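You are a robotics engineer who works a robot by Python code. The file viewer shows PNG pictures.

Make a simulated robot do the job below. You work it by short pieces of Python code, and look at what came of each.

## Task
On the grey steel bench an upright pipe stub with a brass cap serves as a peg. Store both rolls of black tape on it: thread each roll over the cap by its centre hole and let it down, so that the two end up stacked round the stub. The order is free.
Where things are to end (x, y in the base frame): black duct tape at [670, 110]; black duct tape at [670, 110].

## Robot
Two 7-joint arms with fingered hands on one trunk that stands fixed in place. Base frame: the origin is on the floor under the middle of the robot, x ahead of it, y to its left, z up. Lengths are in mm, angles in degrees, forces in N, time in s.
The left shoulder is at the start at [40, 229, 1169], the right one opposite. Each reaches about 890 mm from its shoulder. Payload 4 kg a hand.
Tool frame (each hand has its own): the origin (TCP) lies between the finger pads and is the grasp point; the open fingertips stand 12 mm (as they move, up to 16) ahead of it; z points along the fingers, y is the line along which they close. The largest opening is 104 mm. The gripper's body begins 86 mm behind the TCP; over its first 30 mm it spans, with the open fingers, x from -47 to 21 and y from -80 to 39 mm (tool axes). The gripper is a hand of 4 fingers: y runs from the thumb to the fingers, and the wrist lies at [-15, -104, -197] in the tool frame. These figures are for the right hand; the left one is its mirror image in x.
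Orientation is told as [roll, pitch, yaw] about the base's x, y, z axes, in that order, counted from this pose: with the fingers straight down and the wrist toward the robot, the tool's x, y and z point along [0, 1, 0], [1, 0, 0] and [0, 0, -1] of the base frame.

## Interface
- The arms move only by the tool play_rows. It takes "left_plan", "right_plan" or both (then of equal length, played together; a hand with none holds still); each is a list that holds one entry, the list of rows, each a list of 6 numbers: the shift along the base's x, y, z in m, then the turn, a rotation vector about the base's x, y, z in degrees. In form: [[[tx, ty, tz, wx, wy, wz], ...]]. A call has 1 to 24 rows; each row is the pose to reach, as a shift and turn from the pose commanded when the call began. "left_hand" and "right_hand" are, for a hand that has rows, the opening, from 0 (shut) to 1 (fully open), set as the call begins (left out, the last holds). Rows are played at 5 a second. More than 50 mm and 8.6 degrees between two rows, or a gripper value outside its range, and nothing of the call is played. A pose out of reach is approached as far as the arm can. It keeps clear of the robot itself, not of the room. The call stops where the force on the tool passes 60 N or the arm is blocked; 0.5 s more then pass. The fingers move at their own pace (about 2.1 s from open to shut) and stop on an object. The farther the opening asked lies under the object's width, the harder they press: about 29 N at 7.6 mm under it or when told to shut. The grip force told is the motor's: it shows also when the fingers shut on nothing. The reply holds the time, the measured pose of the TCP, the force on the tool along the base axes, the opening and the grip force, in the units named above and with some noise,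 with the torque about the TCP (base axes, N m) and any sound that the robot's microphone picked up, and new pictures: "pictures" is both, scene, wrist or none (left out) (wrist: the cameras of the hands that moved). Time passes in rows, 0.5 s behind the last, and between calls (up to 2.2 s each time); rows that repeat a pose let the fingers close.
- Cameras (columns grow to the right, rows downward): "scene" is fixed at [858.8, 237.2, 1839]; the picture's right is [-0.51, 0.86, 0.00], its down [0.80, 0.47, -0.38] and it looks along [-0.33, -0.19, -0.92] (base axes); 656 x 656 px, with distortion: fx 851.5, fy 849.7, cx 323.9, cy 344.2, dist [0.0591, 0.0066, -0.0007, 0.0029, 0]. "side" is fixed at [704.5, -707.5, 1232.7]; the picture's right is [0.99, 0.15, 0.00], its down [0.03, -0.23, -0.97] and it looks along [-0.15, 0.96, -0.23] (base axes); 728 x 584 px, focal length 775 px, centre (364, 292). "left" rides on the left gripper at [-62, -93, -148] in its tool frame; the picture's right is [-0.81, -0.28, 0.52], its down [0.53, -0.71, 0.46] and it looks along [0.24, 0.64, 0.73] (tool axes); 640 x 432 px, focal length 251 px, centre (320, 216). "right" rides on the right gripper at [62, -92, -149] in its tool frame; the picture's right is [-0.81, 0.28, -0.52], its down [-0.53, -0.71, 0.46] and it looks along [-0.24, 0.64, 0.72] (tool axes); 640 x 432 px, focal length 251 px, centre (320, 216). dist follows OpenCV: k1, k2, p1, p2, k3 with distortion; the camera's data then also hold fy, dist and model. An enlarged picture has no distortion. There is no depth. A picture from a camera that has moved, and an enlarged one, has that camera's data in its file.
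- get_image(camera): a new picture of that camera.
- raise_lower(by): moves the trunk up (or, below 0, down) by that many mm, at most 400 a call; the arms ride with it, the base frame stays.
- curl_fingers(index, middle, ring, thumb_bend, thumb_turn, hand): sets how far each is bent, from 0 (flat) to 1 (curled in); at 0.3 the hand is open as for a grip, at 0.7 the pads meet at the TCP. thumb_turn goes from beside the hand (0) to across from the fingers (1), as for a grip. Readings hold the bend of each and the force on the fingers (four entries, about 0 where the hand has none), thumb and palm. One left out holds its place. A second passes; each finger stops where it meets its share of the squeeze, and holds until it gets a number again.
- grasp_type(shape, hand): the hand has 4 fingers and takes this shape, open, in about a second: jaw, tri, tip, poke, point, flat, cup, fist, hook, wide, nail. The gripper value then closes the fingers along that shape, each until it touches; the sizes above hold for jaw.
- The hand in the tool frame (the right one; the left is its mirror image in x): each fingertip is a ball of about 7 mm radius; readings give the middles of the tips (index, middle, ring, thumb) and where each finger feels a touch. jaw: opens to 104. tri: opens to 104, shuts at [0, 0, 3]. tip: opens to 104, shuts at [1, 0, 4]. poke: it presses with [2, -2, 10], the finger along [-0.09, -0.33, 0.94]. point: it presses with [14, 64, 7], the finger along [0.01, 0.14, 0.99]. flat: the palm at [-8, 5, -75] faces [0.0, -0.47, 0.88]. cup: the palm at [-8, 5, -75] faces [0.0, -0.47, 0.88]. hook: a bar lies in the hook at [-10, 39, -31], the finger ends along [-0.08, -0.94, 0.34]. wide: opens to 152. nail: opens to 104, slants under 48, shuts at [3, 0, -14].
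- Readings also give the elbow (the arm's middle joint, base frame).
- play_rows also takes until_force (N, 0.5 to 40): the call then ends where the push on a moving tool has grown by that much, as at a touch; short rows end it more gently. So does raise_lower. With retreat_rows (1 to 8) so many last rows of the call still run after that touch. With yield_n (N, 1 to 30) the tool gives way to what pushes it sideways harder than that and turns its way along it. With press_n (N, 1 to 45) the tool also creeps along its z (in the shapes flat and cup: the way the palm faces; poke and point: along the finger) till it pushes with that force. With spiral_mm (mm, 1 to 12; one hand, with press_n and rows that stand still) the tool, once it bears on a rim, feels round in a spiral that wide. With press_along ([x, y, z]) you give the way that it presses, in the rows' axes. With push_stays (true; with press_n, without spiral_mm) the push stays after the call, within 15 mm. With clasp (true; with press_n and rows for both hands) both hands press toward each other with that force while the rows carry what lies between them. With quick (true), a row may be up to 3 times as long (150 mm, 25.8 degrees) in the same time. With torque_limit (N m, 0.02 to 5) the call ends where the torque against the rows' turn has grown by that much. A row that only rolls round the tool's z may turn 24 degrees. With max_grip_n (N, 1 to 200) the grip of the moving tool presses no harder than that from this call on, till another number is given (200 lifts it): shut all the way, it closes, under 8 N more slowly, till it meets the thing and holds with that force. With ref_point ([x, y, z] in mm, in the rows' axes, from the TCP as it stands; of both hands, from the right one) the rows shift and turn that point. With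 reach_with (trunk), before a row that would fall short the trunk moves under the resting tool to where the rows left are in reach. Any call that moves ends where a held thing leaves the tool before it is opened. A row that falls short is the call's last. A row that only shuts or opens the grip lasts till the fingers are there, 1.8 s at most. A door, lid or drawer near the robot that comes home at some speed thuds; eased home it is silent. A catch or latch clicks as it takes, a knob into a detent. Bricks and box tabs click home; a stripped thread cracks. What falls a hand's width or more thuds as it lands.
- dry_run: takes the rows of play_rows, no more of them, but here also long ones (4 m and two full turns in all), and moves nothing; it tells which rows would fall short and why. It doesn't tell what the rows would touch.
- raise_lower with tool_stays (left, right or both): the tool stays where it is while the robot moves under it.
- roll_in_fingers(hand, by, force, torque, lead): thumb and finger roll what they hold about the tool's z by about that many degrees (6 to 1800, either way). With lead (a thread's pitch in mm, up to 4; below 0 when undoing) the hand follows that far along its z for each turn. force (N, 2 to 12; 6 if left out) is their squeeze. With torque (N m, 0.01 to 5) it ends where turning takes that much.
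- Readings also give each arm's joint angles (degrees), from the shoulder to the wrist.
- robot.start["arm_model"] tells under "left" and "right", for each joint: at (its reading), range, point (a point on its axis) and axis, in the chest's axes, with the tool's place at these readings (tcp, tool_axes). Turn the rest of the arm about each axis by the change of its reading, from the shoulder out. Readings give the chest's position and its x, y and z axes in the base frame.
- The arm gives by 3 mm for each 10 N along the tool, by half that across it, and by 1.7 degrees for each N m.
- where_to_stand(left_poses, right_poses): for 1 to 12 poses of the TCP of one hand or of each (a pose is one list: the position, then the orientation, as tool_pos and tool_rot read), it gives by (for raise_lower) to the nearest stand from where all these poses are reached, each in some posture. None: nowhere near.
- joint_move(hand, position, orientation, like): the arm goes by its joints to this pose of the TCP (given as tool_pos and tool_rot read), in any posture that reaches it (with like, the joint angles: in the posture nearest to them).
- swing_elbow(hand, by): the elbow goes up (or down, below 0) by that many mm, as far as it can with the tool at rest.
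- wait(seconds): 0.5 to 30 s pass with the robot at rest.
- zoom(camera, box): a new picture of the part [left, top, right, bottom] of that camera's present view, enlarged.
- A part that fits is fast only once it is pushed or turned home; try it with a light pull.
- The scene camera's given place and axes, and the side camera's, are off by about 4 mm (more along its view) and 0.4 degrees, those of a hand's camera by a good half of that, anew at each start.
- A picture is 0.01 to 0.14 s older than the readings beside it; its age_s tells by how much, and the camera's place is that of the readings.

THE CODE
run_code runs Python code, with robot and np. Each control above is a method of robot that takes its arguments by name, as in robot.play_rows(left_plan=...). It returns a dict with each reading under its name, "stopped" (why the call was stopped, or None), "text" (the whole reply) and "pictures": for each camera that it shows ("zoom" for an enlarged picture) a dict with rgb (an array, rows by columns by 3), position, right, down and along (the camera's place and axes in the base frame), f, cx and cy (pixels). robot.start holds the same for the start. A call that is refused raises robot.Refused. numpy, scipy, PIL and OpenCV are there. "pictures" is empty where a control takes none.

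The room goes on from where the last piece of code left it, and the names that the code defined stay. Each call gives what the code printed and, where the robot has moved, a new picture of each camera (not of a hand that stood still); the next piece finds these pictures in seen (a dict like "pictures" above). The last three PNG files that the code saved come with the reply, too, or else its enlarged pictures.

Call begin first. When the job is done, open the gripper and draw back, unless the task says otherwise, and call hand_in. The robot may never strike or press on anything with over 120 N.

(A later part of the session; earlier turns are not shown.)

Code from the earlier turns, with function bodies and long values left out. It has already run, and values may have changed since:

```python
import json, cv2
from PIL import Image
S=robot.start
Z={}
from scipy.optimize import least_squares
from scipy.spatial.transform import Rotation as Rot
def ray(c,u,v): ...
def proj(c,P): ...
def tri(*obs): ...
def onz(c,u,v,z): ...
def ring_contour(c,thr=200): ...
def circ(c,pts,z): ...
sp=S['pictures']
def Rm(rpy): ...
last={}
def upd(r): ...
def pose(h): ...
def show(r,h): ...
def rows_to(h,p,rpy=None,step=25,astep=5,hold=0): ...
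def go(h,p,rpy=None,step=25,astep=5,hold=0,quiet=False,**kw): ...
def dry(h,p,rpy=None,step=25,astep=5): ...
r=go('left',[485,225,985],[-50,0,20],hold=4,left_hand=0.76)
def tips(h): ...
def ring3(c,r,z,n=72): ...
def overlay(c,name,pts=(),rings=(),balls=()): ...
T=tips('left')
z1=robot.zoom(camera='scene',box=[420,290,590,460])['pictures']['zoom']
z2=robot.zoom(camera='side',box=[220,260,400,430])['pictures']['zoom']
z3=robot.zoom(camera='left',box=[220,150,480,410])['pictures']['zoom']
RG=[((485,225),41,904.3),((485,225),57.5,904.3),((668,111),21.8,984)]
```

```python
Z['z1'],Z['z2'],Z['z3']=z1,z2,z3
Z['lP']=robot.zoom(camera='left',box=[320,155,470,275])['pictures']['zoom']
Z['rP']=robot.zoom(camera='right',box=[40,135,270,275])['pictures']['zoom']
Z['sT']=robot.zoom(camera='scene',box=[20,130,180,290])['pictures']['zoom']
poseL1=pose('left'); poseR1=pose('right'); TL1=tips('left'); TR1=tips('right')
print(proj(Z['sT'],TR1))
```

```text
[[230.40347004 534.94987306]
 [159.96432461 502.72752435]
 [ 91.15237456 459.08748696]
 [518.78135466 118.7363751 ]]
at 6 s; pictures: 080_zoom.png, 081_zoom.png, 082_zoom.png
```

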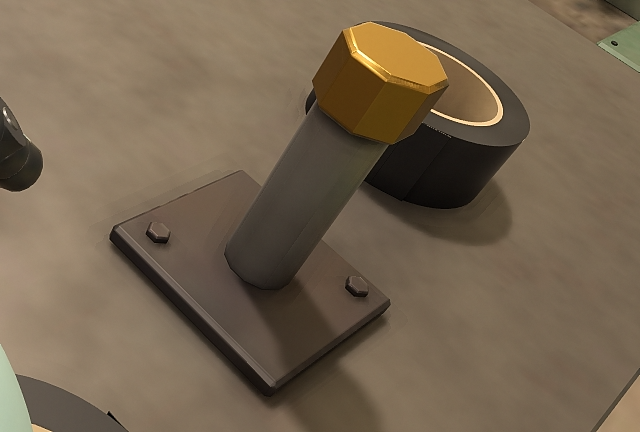

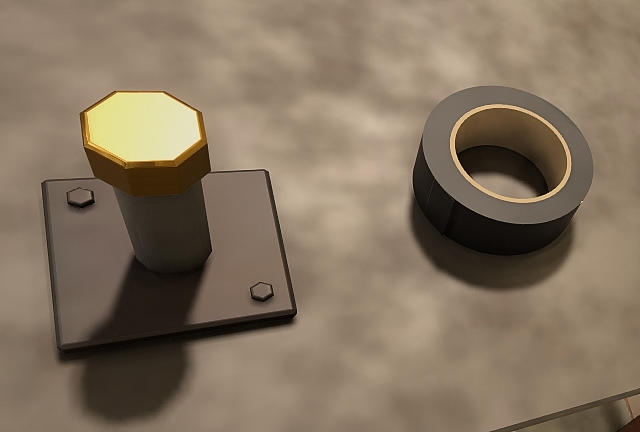

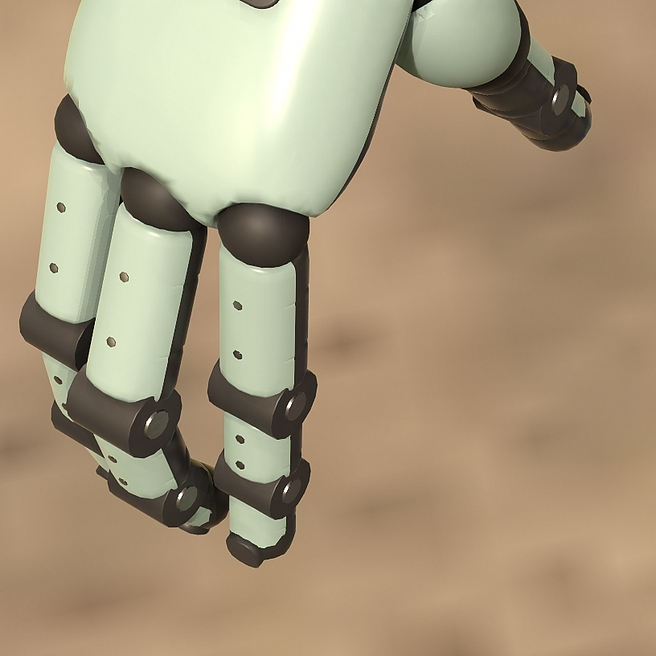

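```python
def corr(c,x,hand=False):
    c=dict(c); B=np.array([c['right'],c['down'],c['along']],float).T
    c['position']=np.array(c['position'],float)+B@x[:3]
    B=B@Rot.from_rotvec(x[3:],degrees=True).as_matrix()
    c['right'],c['down'],c['along']=B.T
    return c
cams=['scene','side','left','right']
names=['cap','b1','b2','c1','c2','c3','c4']
P0=np.array([[668,108,986],[668,60,871],[668,158,871],[668,41,866],[736,108,866],[599,109,866],[668,177,866]],float)
obs=[('scene',Z['sP'],'cap',315,212),('scene',Z['sP'],'b1',152,234),('scene',Z['sP'],'b2',495,437),('scene',Z['sP'],'c1',90,203),('scene',Z['sP'],'c2',177,578),('scene',Z['sP'],'c3',463,110),('scene',Z['sP'],'c4',561,485),
('side',Z['dP'],'cap',370,62),('side',Z['dP'],'b1',354,487),('side',Z['dP'],'c1',350,530),('side',Z['dP'],'c2',587,446),('side',Z['dP'],'c3',143,418),
('left',Z['lP'],'cap',397,53),('left',Z['lP'],'b1',358,284),('left',Z['lP'],'b2',159,230),('left',Z['lP'],'c1',389,300),('left',Z['lP'],'c2',242,171),('left',Z['lP'],'c3',271,386),('left',Z['lP'],'c4',114,228),
('right',Z['rP'],'cap',143,125),('right',Z['rP'],'b1',261,290),('right',Z['rP'],'b2',80,196),('right',Z['rP'],'c1',294,309),('right',Z['rP'],'c2',266,171),('right',Z['rP'],'c3',60,346),('right',Z['rP'],'c4',44,182),
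('left',sp['left'],'cap',415.5,139)]
known=[('scene',Z['z1'],TL1[3],331,85),('scene',Z['sT'],TR1[3],560,122),('scene',Z['sT'],TR1[0],265,531),('side',Z['z2'],TL1[3],168,181),('side',Z['z2'],TL1[0],518,153)]
def rc(c,box=None,thr=190):
    im=c['rgb'].astype(int)
    m=((im[...,0]>thr)&(im[...,1]>150)&(im[...,0]-im[...,2]>45)).astype(np.uint8)
    if box is not None:
        mm=np.zeros_like(m); mm[box[1]:box[3],box[0]:box[2]]=1; m*=mm
    cs,_=cv2.findContours(m,cv2.RETR_EXTERNAL,cv2.CHAIN_APPROX_NONE)
    k=max(cs,key=lambda q:cv2.contourArea(cv2.convexHull(q)))
    h=cv2.convexHull(k)[:,0,:].astype(float)+0.5
    return h[np.linspace(0,len(h)-1,12).astype(int)]
rings=[('scene',Z['sA'],'A',rc(Z['sA'],thr=200)),('scene',Z['sB'],'B',rc(Z['sB'],thr=200)),('side',Z['dA'],'A',rc(Z['dA'],thr=200)),('side',Z['dB'],'B',rc(Z['dB'],(180,130,530,260),200)),
('right',Z['rP'],'A',rc(Z['rP'],(440,95,580,210))),('left',sp['left'],'B',rc(sp['left'],(388,255,456,322))),
('left',Z['z3'],'B',np.array([(266,205),(290,220),(308,245),(317,275),(250,340),(225,335),(200,317),(182,287)],float))]
def unpack(x): return {c:x[6*i:6*i+6] for i,c in enumerate(cams)}, dict(zip(names,x[24:45].reshape(7,3))), {'A':x[45:47],'B':x[47:49]}, x[49]
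def mmres(c,P,u,v):
    o,d=ray(c,u,v); e=(P-o)-d*((P-o)@d); return e
def res(x):
    C,P,Q,z=unpack(x); out=[]
    for c in cams:
        s=(4,4,6,.4,.4,.4) if c in('scene','side') else (2.4,2.4,3.5,.25,.25,.25)
        out+=list(C[c]/np.array(s))
    for cn,c,n,u,v in obs: out+=list(mmres(corr(c,C[cn]),P[n],u,v)/1.0)
    for cn,c,Pk,u,v in known: out+=list(mmres(corr(c,C[cn]),Pk,u,v)/1.2)
    for cn,c,n,pts in rings:
        cc=corr(c,C[cn])
        out+=[(np.linalg.norm(onz(cc,u,v,z)[:2]-Q[n])-41)/1.8 for u,v in pts]
    return np.array(out)
x0=np.r_[np.zeros(24),P0.ravel(),820,-5,486,222,904]
sol=least_squares(res,x0,loss='soft_l1')
C,P,Q,zr=unpack(sol.x)
np.set_printoptions(precision=2,suppress=True)
print(sol.cost,np.abs(sol.fun).max()); print(C); print(P); print(Q,zr)
```

```text
9.53769319885604 2.155577000043934
{'scene': array([-1.73, -0.91, -3.73, -0.11, -0.34, -0.21]), 'side': array([ 0.21, -0.16, -1.78,  0.02,  0.05,  0.13]), 'left': array([-4.14,  0.35, -0.16, -0.06, -0.1 , -0.4 ]), 'right': array([-1.1 ,  1.19, -1.46, -0.02, -0.1 ,  0.04])}
{'cap': array([670.55, 106.07, 986.86]), 'b1': array([671.06,  56.78, 872.64]), 'b2': array([671.09, 155.63, 872.49]), 'c1': array([671.31,  38.  , 868.08]), 'c2': array([739.36, 105.95, 867.76]), 'c3': array([602.48, 106.79, 867.28]), 'c4': array([671.42, 174.99, 866.3 ])}
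{'A': array([824.96,  -6.76]), 'B': array([489.2 , 218.96])} 906.644206547115
at 6 s; pictures: none, as the robot has not moved
```

```python
def cam(name,c): return corr(c,C[name])
r=go('left',[491,214.5,950],[-50,0,20],step=10,hold=3,left_hand=1.0,quiet=True)
r=go('left',[491,214.5,893],[-50,0,20],step=6,hold=2,until_force=6)
print(tips('left'))
z1=robot.zoom(camera='scene',box=[410,310,580,480])['pictures']['zoom']
z2=robot.zoom(camera='side',box=[220,290,400,440])['pictures']['zoom']
```

```text
stopped: None t 10.3
   tool_pos [490.1, 216.8, 894.0]
   tool_rot [-50.0, 0.4, 19.9]
   ft_force [0.1, -0.4, 0.5]
   ft_torque [0.0, -0.01, 0.0]
   gripper_width 151.9
   grip_force 0.1
   finger forces [0.0, 0.1, 0.0, 0.0, 0.1, 0.0]
   fingertips [[-6.0, 82.4, -13.4], [10.8, 82.7, -12.9], [28.3, 82.5, -16.9], [-0.7, -83.5, -14.8]]
   joint angles [16.5, 72.0, -38.3, 129.5, 25.6, -34.3, 108.2]
   elbow [96.6, 550.0, 1054.1]
  | left joints allow a turn about the tool's z of: [360.0, -110.0]
  | trunk travel left (down, up): [-371.0, 136.0]
  | chest position: [16.2, 0.1, 1163.4]
[[565.48 250.9  906.63]
 [562.13 260.77 893.44]
 [557.   274.13 882.61]
 [407.95 198.64 904.63]]
at 10 s; pictures: scene, left, side, 085_zoom.png, 086_zoom.png
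```

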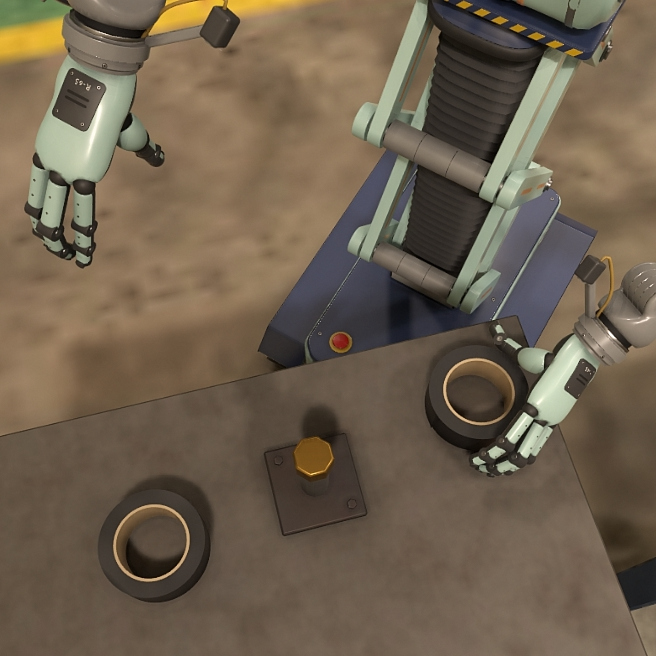

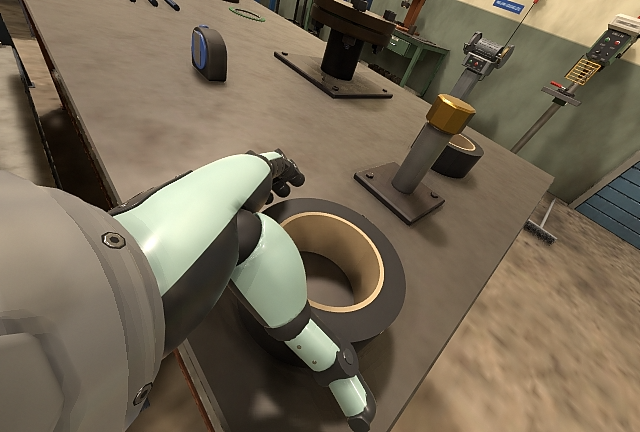

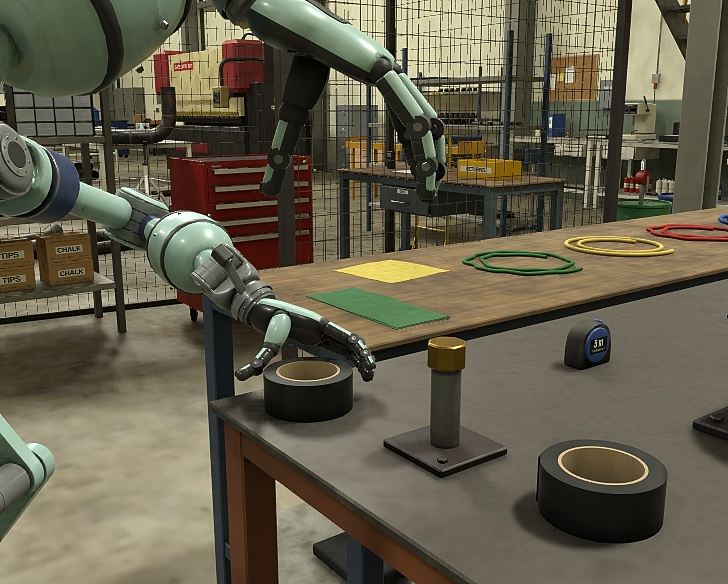

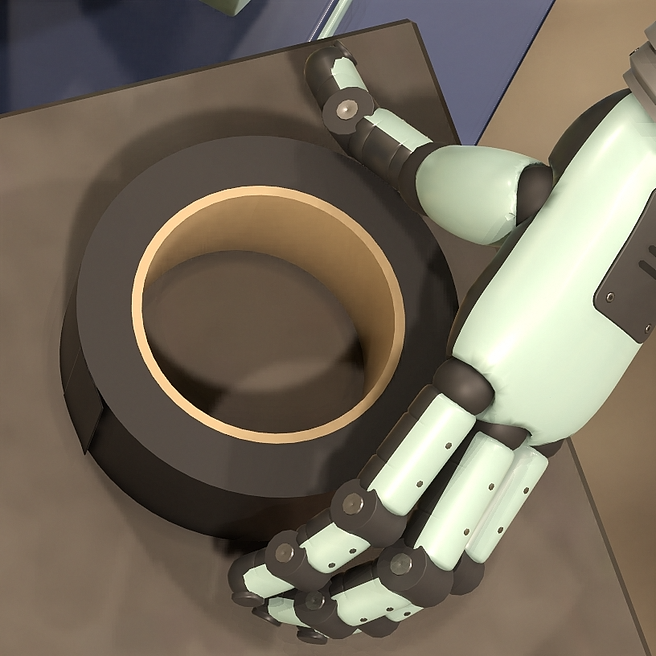

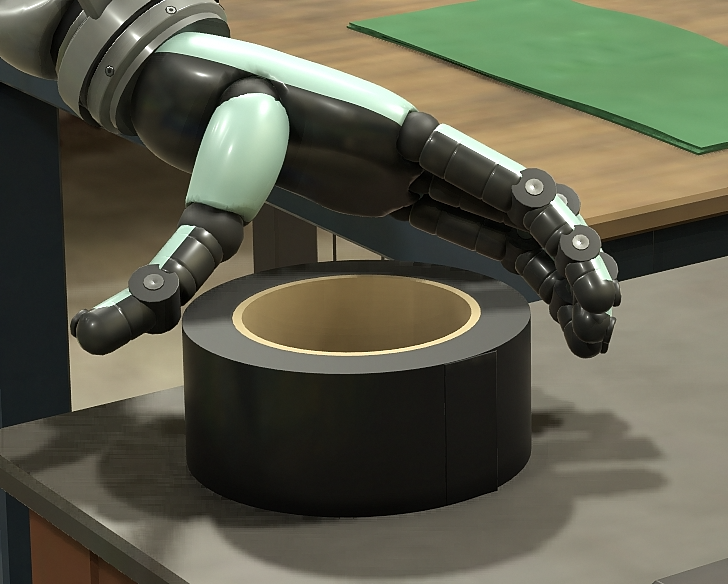

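```python
r=go('left',[491,214.5,891.5],[-50,0,20],step=3,hold=2,quiet=True)
r=upd(robot.play_rows(left_plan=[[[0]*6]*6],left_hand=0.82)); 
r=upd(robot.play_rows(left_plan=[[[0]*6]*10],left_hand=0.55,max_grip_n=22)); show(r,'left')
print(tips('left'))
z1=robot.zoom(camera='scene',box=[410,310,580,480])['pictures']['zoom']
z2=robot.zoom(camera='side',box=[220,290,400,440])['pictures']['zoom']
```

```text
stopped: stopped in row 1 (left hand): the held thing left the tool; the commanded pose is now the measured one t 15.5
   tool_pos [492.8, 212.6, 893.4]
   tool_rot [-49.9, -0.2, 19.9]
   ft_force [-0.1, 0.0, 0.9]
   ft_torque [0.05, 0.0, 0.01]
   gripper_width 119.5
   grip_force 17.7
   finger forces [9.9, 2.3, 0.3, 0.0, 13.3, 0.1]
   fingertips [[-6.2, 65.1, -3.1], [10.5, 63.4, 0.3], [27.8, 62.7, -1.9], [-0.7, -59.3, -0.2]]
   joint angles [16.7, 70.9, -38.5, 129.4, 24.9, -35.0, 107.8]
   elbow [101.6, 548.4, 1044.2]
  | left_touch: [[-4.9, 59.0, -16.8], [10.8, 58.7, -1.4], [25.5, 57.3, 0.8], [1.6, -51.5, -25.5]]
  | left joints allow a turn about the tool's z of: [360.0, -110.0]
  | trunk travel left (down, up): [-371.0, 136.0]
  | chest position: [16.1, 0.1, 1163.4]
  | stopped in row 1 (left hand): the held thing left the tool; the commanded pose is now the measured one
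[[554.54 233.23 900.37]
 [550.22 240.33 885.4 ]
 [545.23 252.17 873.58]
 [437.14 192.13 893.86]]
at 15 s; pictures: scene, left, side, 091_zoom.png, 092_zoom.png
```

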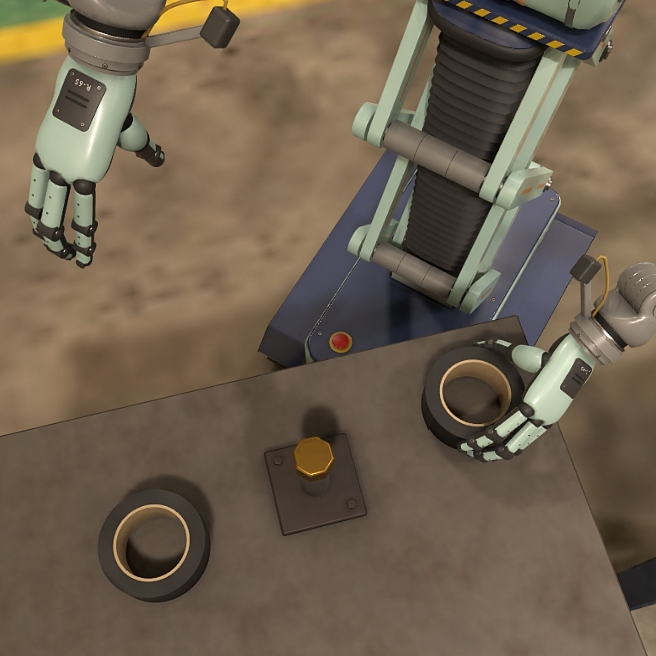

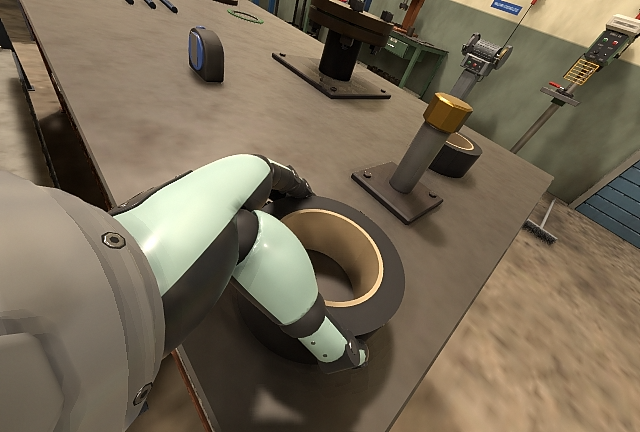

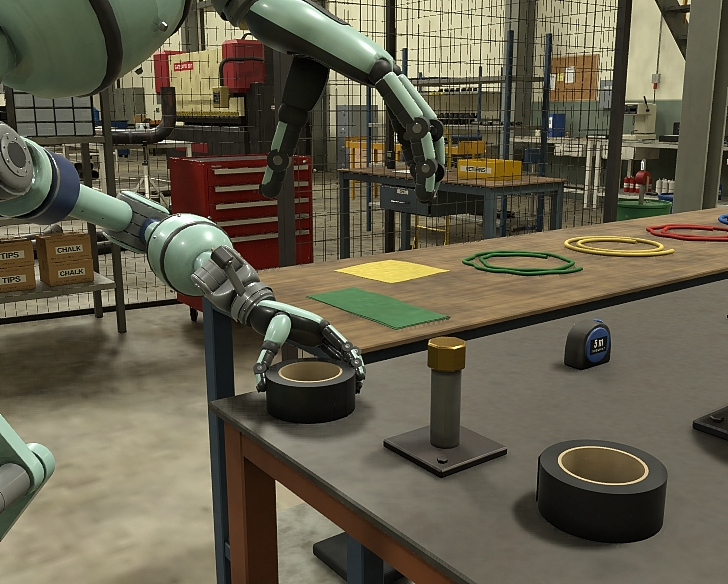

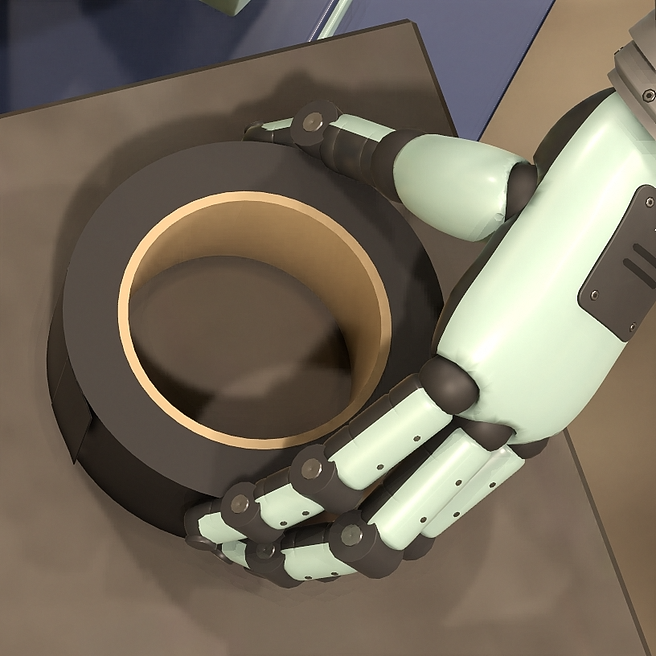

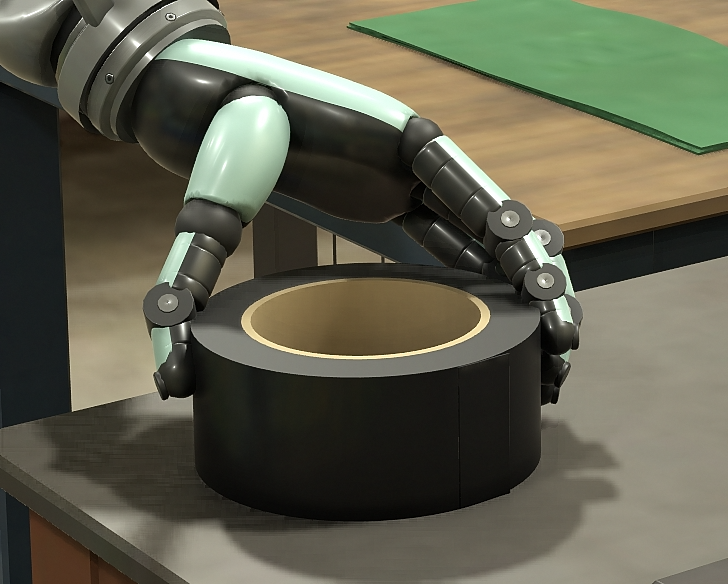

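```python
def fit_ring(views,x0,r=41):
    # views: (camera, pts); fits centre xyz and tilt
    def f(x):
        n=np.array([x[3],x[4],1.]); n/=np.linalg.norm(n); out=[]
        for c,pts in views:
            for u,v in pts:
                o,d=ray(c,u,v); Pp=o+d*((x[:3]-o)@n)/(d@n)
                rad=Pp-x[:3]; e=np.linalg.norm(rad)-r
                t=np.cross(n,rad/np.linalg.norm(rad)); m=np.cross(t,d); m/=np.linalg.norm(m)
                out.append(e*abs(m@rad)/np.linalg.norm(rad))
        return np.array(out)
    s=least_squares(f,np.r_[x0,0,0],loss='soft_l1',f_scale=0.3)
    return s.x[:3],np.degrees(np.arctan(s.x[3:])),np.abs(s.fun).max()
a=np.array([(118,303),(135,245),(180,205),(245,191),(320,212),(375,265),(392,325),(255,449),(190,430),(135,370)],float)
b=np.array([(241,323),(280,291),(365,277),(450,288),(490,315),(450,346),(365,360),(280,350)],float)
c0,tl,e=fit_ring([(cam('scene',z1),a),(cam('side',z2),b)],[492,215,906]); print(c0,tl,e)
p,R=pose('left'); print('rel',c0-p, 'in yaw frame',Rot.from_euler('z',-20,degrees=True).apply(c0-p))
print(np.array(last['left_touch'])@R.T+p)
r=upd(robot.wait(seconds=1)); show(r,'left')
```

```text
[492.71 216.3  906.55] [0.21 0.04] 0.7860086218794134
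rel [-0.09  3.7  13.15] in yaw frame [ 1.18  3.51 13.15]
[[544.93 241.78 908.18]
 [545.29 240.14 886.25]
 [541.36 247.   873.58]
 [437.34 214.36 908.42]]
stopped: None t 16.5
   tool_pos [490.8, 212.1, 893.5]
   tool_rot [-49.7, -0.5, 20.1]
   ft_force [-1.6, -0.2, 2.5]
   ft_torque [0.12, -0.13, 0.04]
   gripper_width 114.9
   grip_force 21.6
   finger forces [16.5, 7.0, 4.4, 0.0, 29.2, 0.0]
   fingertips [[-7.1, 66.1, -1.8], [10.5, 64.2, -0.3], [28.4, 62.9, -0.3], [-0.8, -56.9, 0.7]]
   joint angles [16.5, 70.9, -38.3, 129.5, 24.4, -35.1, 107.9]
   elbow [101.6, 548.4, 1044.2]
  | left_touch: [[-6.9, 60.3, -12.4], [12.8, 60.0, 0.6], [27.7, 58.7, 0.7], [0.0, -50.0, -23.4]]
  | trunk travel left (down, up): [-371.0, 136.0]
  | chest position: [15.7, -0.0, 1163.5]
at 16 s; pictures: scene, left, side
```

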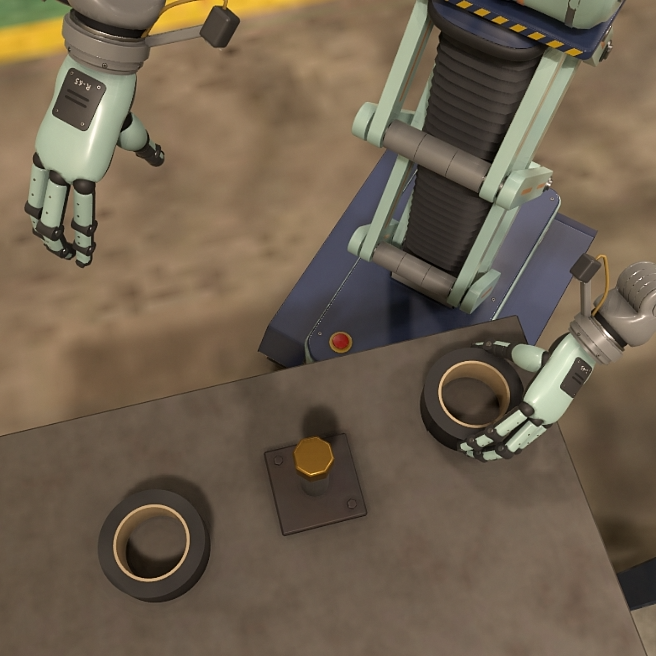

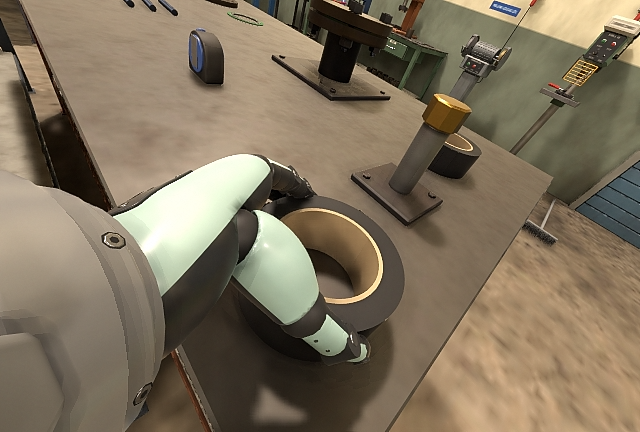

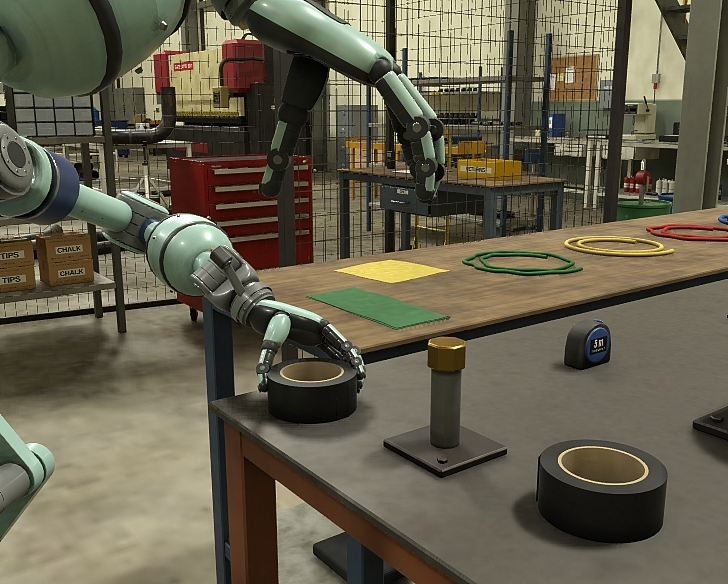

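```python
r=upd(robot.play_rows(left_plan=[[[0,0,0.003*i,0,0,0] for i in range(1,6)]+[[0,0,0.015,0,0,0]]*4])); show(r,'left')
z1=robot.zoom(camera='scene',box=[410,310,580,480])['pictures']['zoom']
z2=robot.zoom(camera='side',box=[220,290,400,440])['pictures']['zoom']
```

```text
stopped: None t 18.3
   tool_pos [493.8, 212.5, 906.6]
   tool_rot [-49.9, 0.0, 20.0]
   ft_force [0.9, 0.2, -2.9]
   ft_torque [-0.05, 0.0, 0.0]
   gripper_width 114.6
   grip_force 21.5
   finger forces [17.7, 7.3, 5.2, 0.0, 29.6, 0.1]
   fingertips [[-7.1, 66.1, -1.8], [10.5, 64.2, -0.3], [28.4, 62.9, -0.3], [-0.2, -57.2, 1.3]]
   joint angles [18.4, 72.0, -38.2, 130.5, 27.5, -36.2, 107.4]
   elbow [101.2, 550.0, 1052.4]
  | left_touch: [[-7.2, 61.0, -14.0], [10.7, 59.5, 0.1], [26.5, 58.4, 1.1], [1.0, -50.7, -22.9]]
  | left joints allow a turn about the tool's z of: [360.0, -110.0]
  | trunk travel left (down, up): [-371.0, 136.0]
  | chest position: [16.5, 0.3, 1163.4]
at 18 s; pictures: scene, left, side, 097_zoom.png, 098_zoom.png
```

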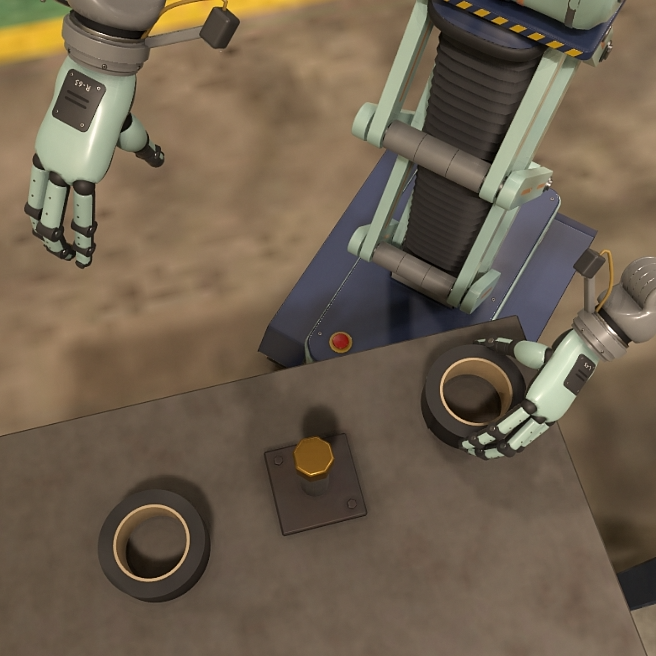

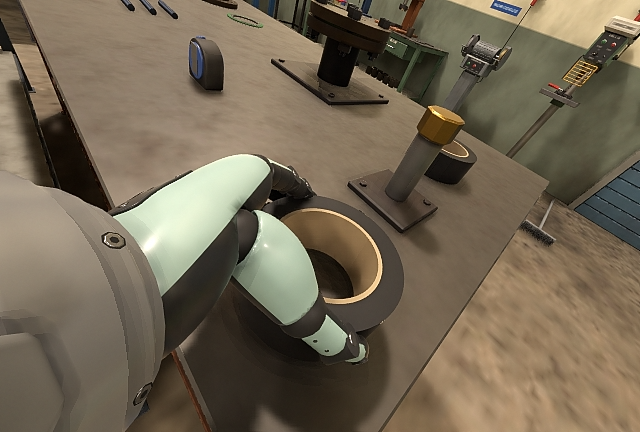

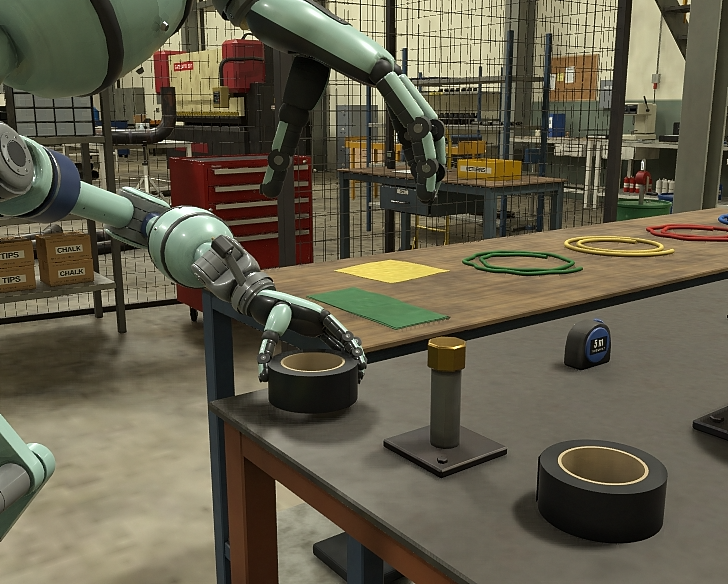

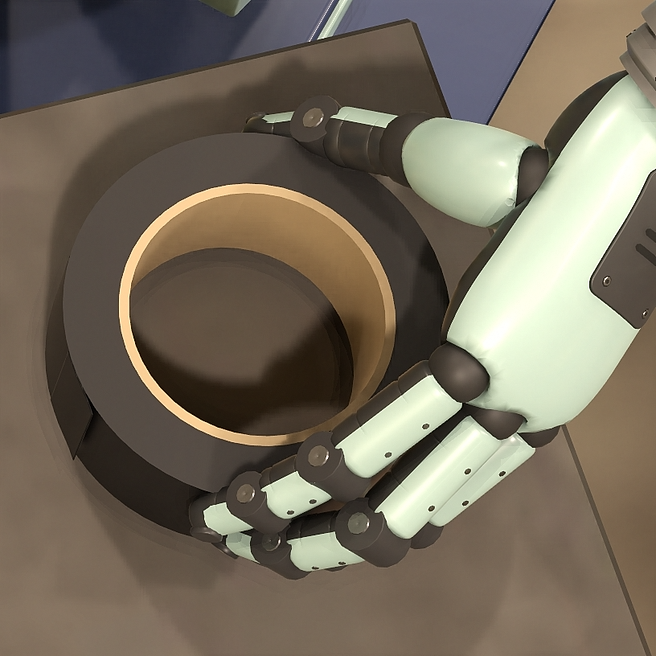

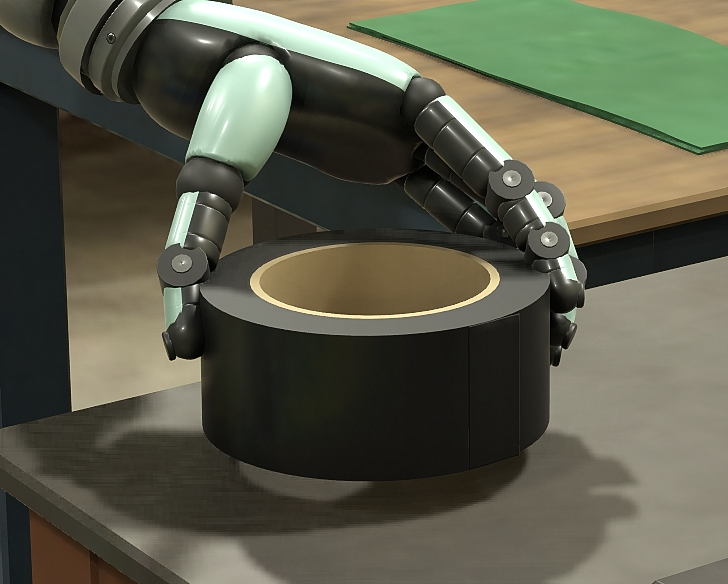

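```python
r=go('left',[494,212.5,1048],[-50,0,20],step=10,hold=2,quiet=True); print(r['stopped'],r['left_ft_force'],r['left_finger forces'],r['left_gripper_width'])
if r['stopped'] is None:
    dry('left',[669,102,1048],[-50,0,20])
    r=go('left',[669,102,1048],[-50,0,20],step=10,hold=3)
z1=robot.zoom(camera='scene',box=[235,365,405,535])['pictures']['zoom']
z2=robot.zoom(camera='side',box=[350,240,550,400])['pictures']['zoom']
z3=robot.zoom(camera='left',box=[230,180,440,370])['pictures']['zoom']
```

```text
None [0.3, 0.5, -2.4] [18.7, 7.6, 5.3, 0.0, 29.6, 0.0] 114.6
every row is in reach
left fingertips at the last pose, as now bent (base frame): [[731.0, 121.0, 1054.0], [728.0, 129.0, 1039.0], [721.0, 140.0, 1027.0], [616.0, 81.0, 1047.0]]
stopped: None t 27.2
   tool_pos [668.9, 102.2, 1047.8]
   tool_rot [-50.3, 0.0, 19.9]
   ft_force [1.0, 0.7, -1.9]
   ft_torque [-0.03, -0.03, 0.01]
   gripper_width 114.3
   grip_force 22.5
   finger forces [19.5, 7.1, 4.7, 0.1, 29.4, 0.0]
   fingertips [[-5.7, 65.5, -2.3], [11.0, 65.5, 0.7], [27.7, 61.6, -0.1], [-0.2, -57.2, 1.3]]
   joint angles [59.1, 37.8, -46.2, 102.8, 44.5, -61.5, 88.8]
   elbow [297.9, 423.2, 1036.8]
  | left_touch: [[-6.1, 60.3, -13.0], [11.0, 60.4, 0.3], [26.6, 58.9, 0.9], [0.6, -49.6, -21.7]]
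  | left joints allow a turn about the tool's z of: [40.0, -140.0]
  | trunk travel left (down, up): [-371.0, 136.0]
  | chest position: [16.7, 0.1, 1166.6]
at 27 s; pictures: scene, left, side, 103_zoom.png, 104_zoom.png, 105_zoom.png
```

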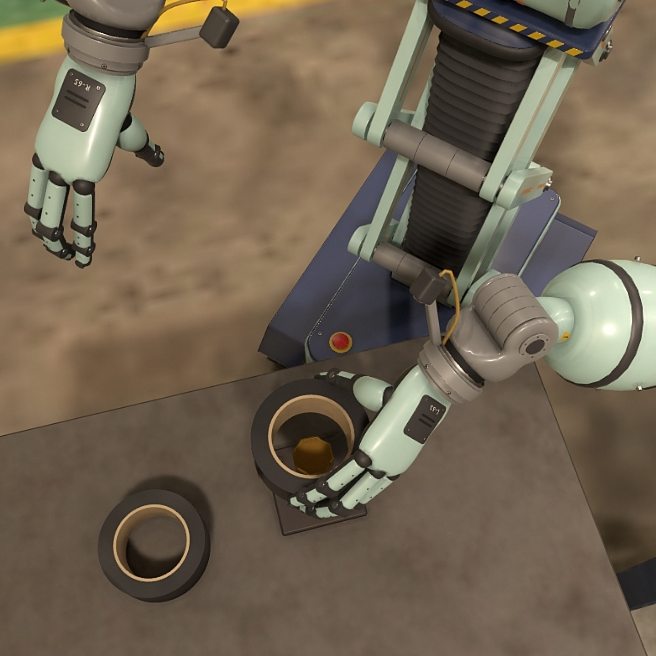

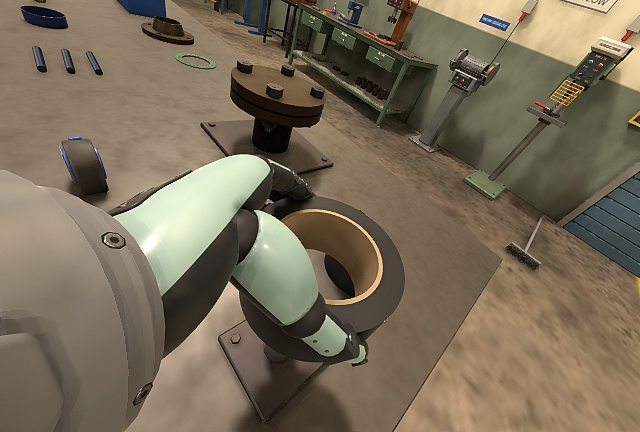

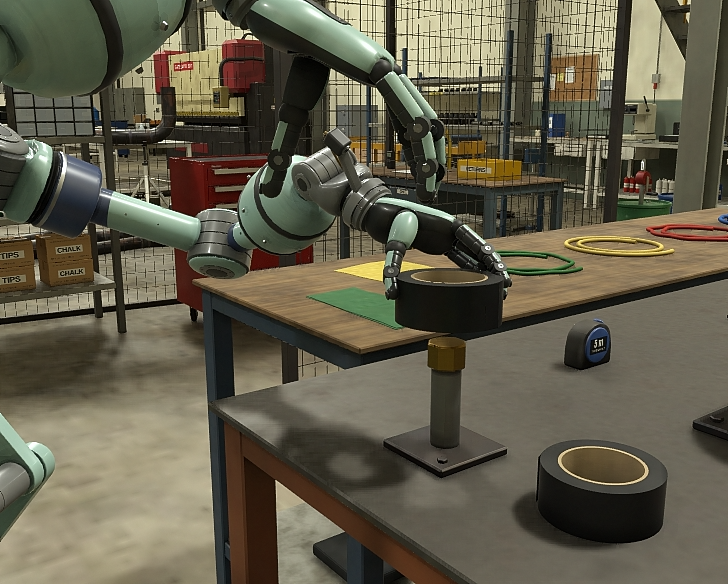

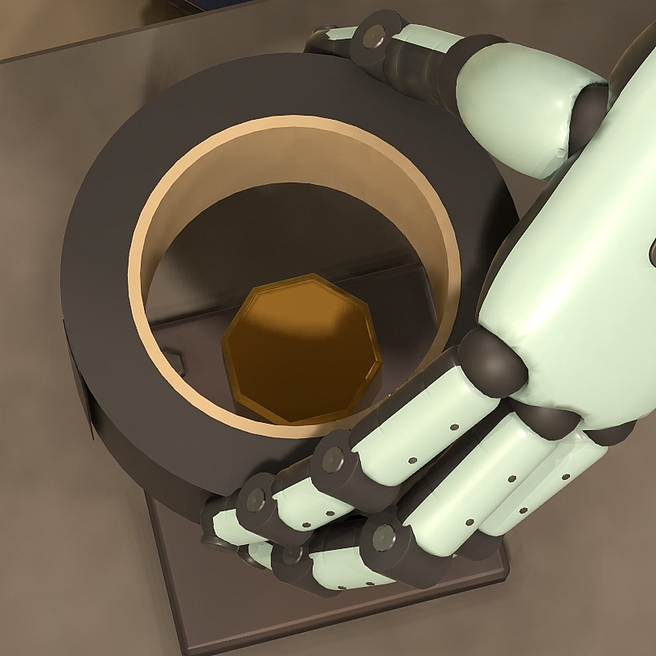

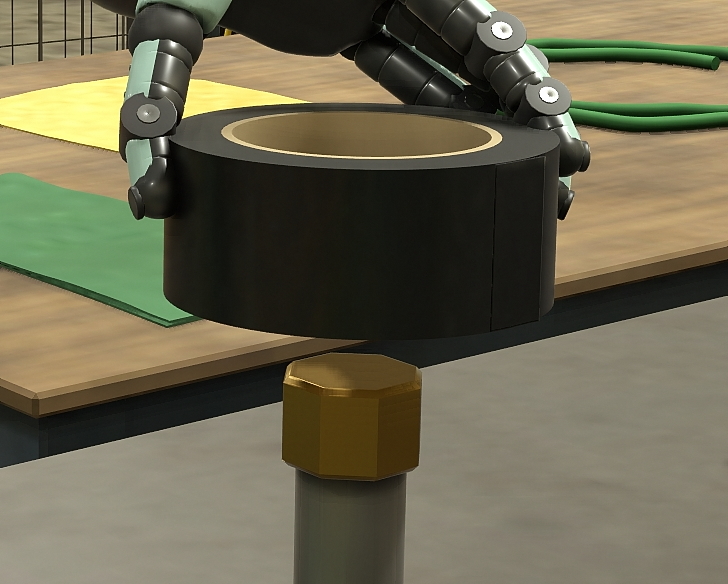

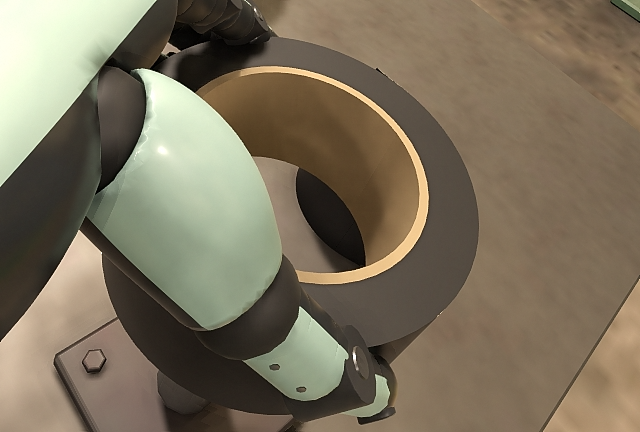

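```python
a=np.array([(128,275),(150,190),(205,133),(290,114),(380,138),(442,200),(461,275),(290,438),(205,414),(148,352)],float)
b=np.array([(221,131),(270,114),(350,111),(450,119),(502,138),(460,154),(370,159),(270,149)],float)
c0,tl,e=fit_ring([(cam('scene',z1),a),(cam('side',z2),b)],[670,106,1060]); print(c0,tl,e)
p,R=pose('left'); print('rel',c0-p,'cap',P['cap'])
print(tri((cam('scene',z1),302,347),(cam('side',z2),353,368)))
RG=[(c0,41,c0[2]),(c0,57.5,c0[2]),(c0,38,c0[2]-48),(P['cap'],21.8,985)]
overlay(cam('scene',z1),'o1.png',rings=RG);overlay(cam('side',z2),'o2.png',rings=RG)
```

```text
[ 671.57  105.61 1060.26] [0.62 2.44] 1.2329589026745542
rel [ 2.67  3.41 12.46] cap [670.55 106.07 986.86]
(array([670.9, 106.1, 988.3]), [0.3, 0.3])
at 27 s; pictures: o1.png, o2.png
```

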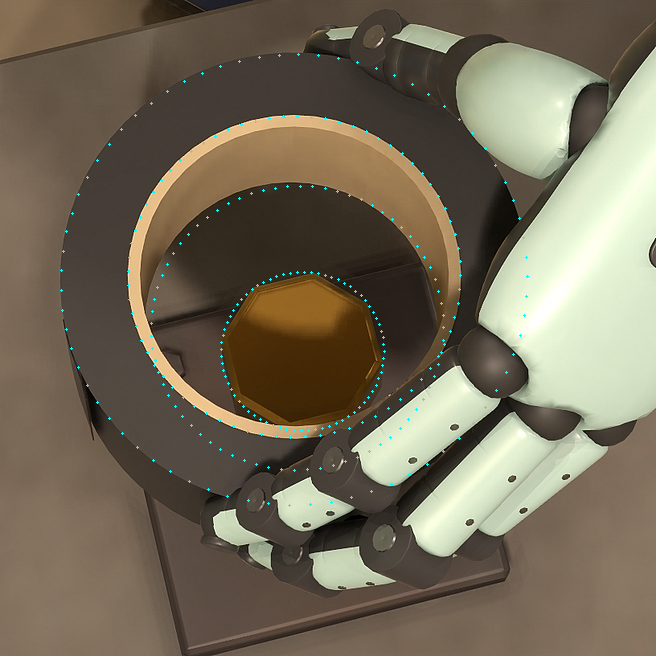

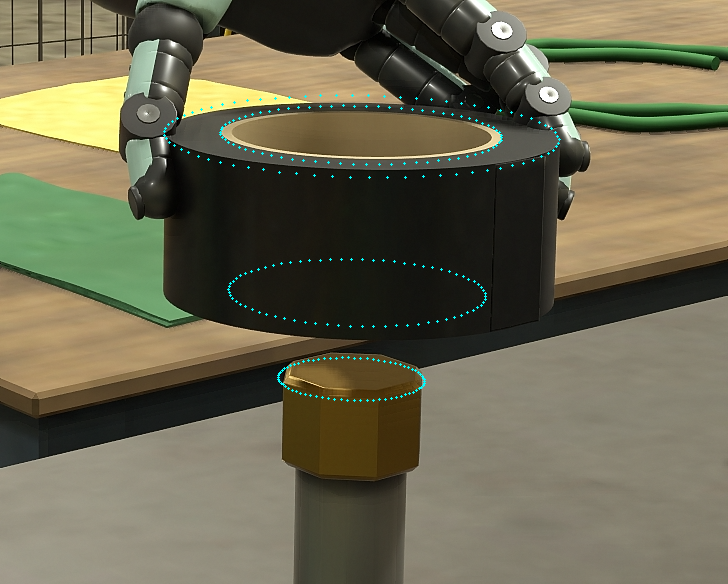

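```python
print('wood corner',tri((cam('left',sp['left']),297,343),(cam('side',sp['side']),360,352)))
RPY=[-48.3,-1,20]
r=go('left',[668.5,103,1035],RPY,step=4,astep=1,hold=1,quiet=True,until_force=4)
print(r['stopped'])
r=go('left',[668.5,103,945],RPY,step=5,hold=2,until_force=4)
z1=robot.zoom(camera='scene',box=[235,385,405,555])['pictures']['zoom']
z2=robot.zoom(camera='side',box=[340,290,560,480])['pictures']['zoom']
```

```text
wood corner (array([515.3, 481.9, 850.4]), [0.3, 0.3])
None
stopped: None t 32.6
   tool_pos [668.8, 101.9, 945.7]
   tool_rot [-48.3, -1.2, 20.0]
   ft_force [0.6, -0.1, -2.4]
   ft_torque [-0.01, 0.02, 0.0]
   gripper_width 114.3
   grip_force 22.1
   finger forces [20.2, 7.2, 4.6, 0.0, 30.6, 0.0]
   fingertips [[-5.5, 65.0, -1.1], [11.1, 65.3, 0.5], [27.7, 61.6, -0.1], [-1.1, -56.7, 1.7]]
   joint angles [49.6, 37.6, -49.4, 100.4, 35.4, -52.1, 88.8]
   elbow [270.1, 422.5, 993.8]
  | left_touch: [[-5.8, 59.5, -12.7], [11.0, 60.6, 0.5], [26.6, 58.8, 1.1], [0.4, -49.6, -21.6]]
  | left joints allow a turn about the tool's z of: [40.0, -140.0]
  | trunk travel left (down, up): [-371.0, 136.0]
  | chest position: [16.4, 0.2, 1165.2]
at 33 s; pictures: scene, left, side, 109_zoom.png, 110_zoom.png
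```

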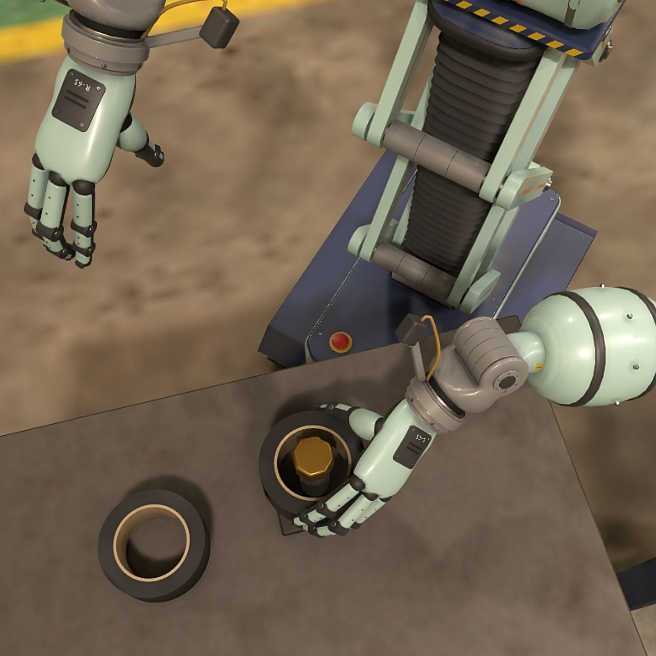

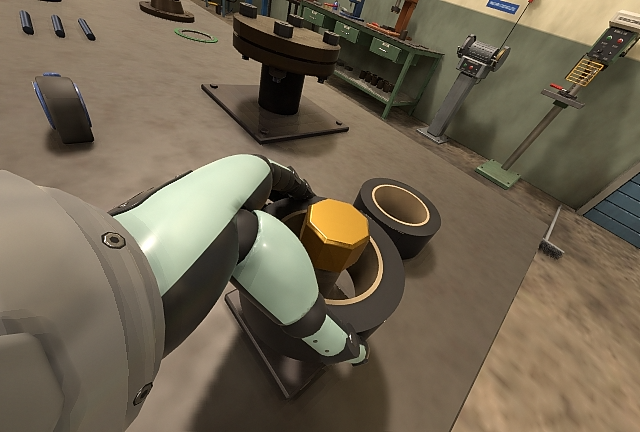

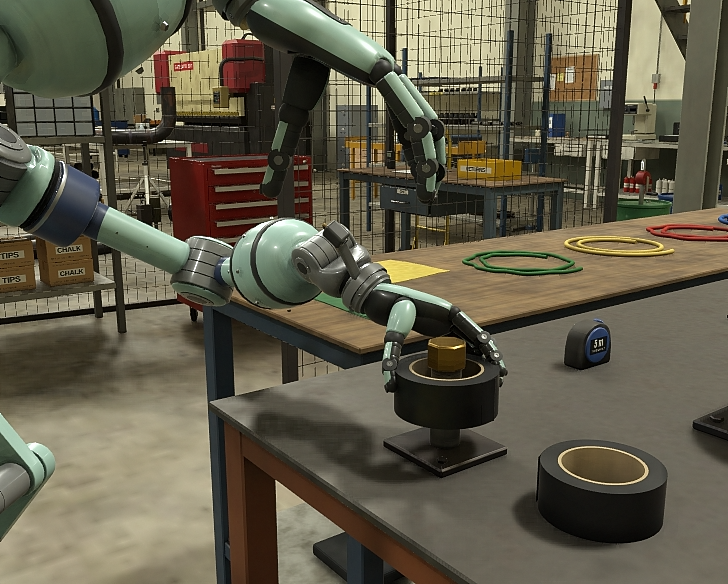

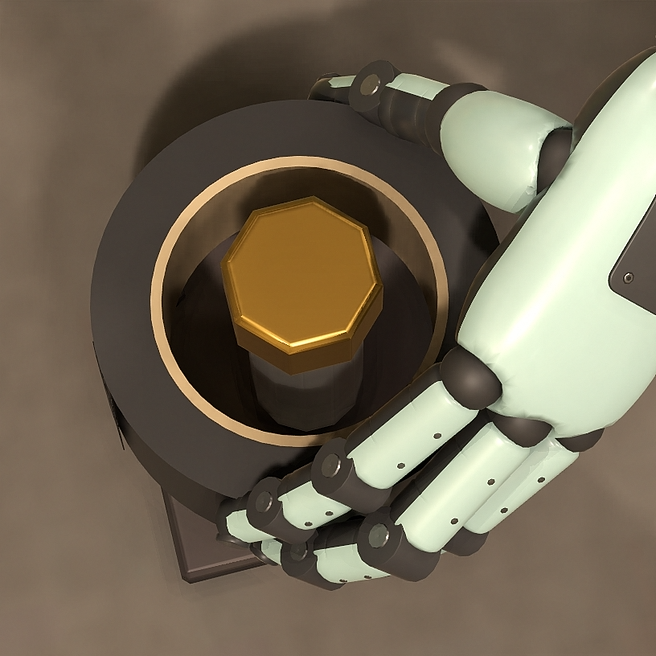

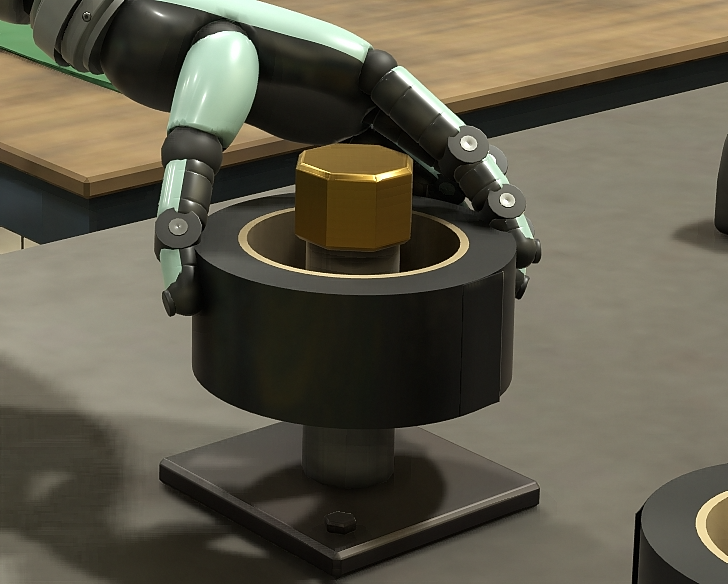

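```python
r=go('left',[668.5,103,916],RPY,step=4,hold=1,until_force=4,quiet=True); print(r['stopped'],r['left_tool_pos'],r['left_ft_force'])
if r['stopped'] is None:
    r=go('left',[668.5,103,898],RPY,step=1,hold=2,until_force=3)
r=upd(robot.wait(seconds=0.6)); show(r,'left')
z1=robot.zoom(camera='scene',box=[235,385,405,555])['pictures']['zoom']
z2=robot.zoom(camera='side',box=[340,300,560,490])['pictures']['zoom']
```

```text
None [669.8, 104.6, 914.5] [-0.6, -0.8, -2.8]
stopped: stopped in row 15 (left hand): the force on the tool changed by as much as was asked; the commanded pose now lies on the row's line, as far along as the tool got t 38.1
   tool_pos [666.1, 102.5, 903.5]
   tool_rot [-48.2, -0.9, 20.0]
   ft_force [0.4, 0.2, -1.9]
   ft_torque [0.01, 0.04, -0.05]
   gripper_width 114.0
   grip_force 22.2
   finger forces [20.0, 7.7, 4.4, 0.0, 30.8, 0.0]
   fingertips [[-5.5, 65.0, -1.1], [11.0, 64.3, 0.5], [27.7, 61.6, -0.1], [-1.1, -57.8, 1.1]]
   joint angles [45.4, 36.7, -49.5, 98.2, 32.4, -47.9, 88.3]
   elbow [261.2, 418.3, 975.7]
  | left_touch: [[-6.7, 60.7, -11.7], [11.2, 59.9, 1.3], [26.5, 57.3, 0.9], [0.6, -51.7, -21.6]]
  | left joints allow a turn about the tool's z of: [40.0, -140.0]
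  | trunk travel left (down, up): [-371.0, 136.0]
  | chest position: [16.3, 0.2, 1165.2]
  | stopped in row 15 (left hand): the force on the tool changed by as much as was asked; the commanded pose now lies on the row's line, as far along as the tool got
stopped: None t 38.8
   tool_pos [666.3, 102.5, 903.6]
   tool_rot [-48.3, -0.9, 20.0]
   ft_force [-0.1, 0.2, -1.5]
   ft_torque [0.0, 0.01, 0.01]
   gripper_width 114.0
   grip_force 22.0
   finger forces [20.1, 7.5, 4.5, 0.0, 30.8, 0.0]
   fingertips [[-5.5, 65.0, -1.1], [11.0, 64.3, 0.5], [27.7, 61.6, -0.1], [-1.1, -57.8, 1.1]]
   joint angles [45.4, 36.7, -49.5, 98.2, 32.3, -47.9, 88.3]
   elbow [261.2, 418.3, 975.7]
  | left_touch: [[-6.2, 60.1, -11.6], [11.0, 59.3, 0.7], [25.2, 57.6, 1.3], [0.4, -51.6, -21.8]]
  | trunk travel left (down, up): [-371.0, 136.0]
  | chest position: [16.3, 0.2, 1165.2]
at 39 s; pictures: scene, left, side, 115_zoom.png, 116_zoom.png
```

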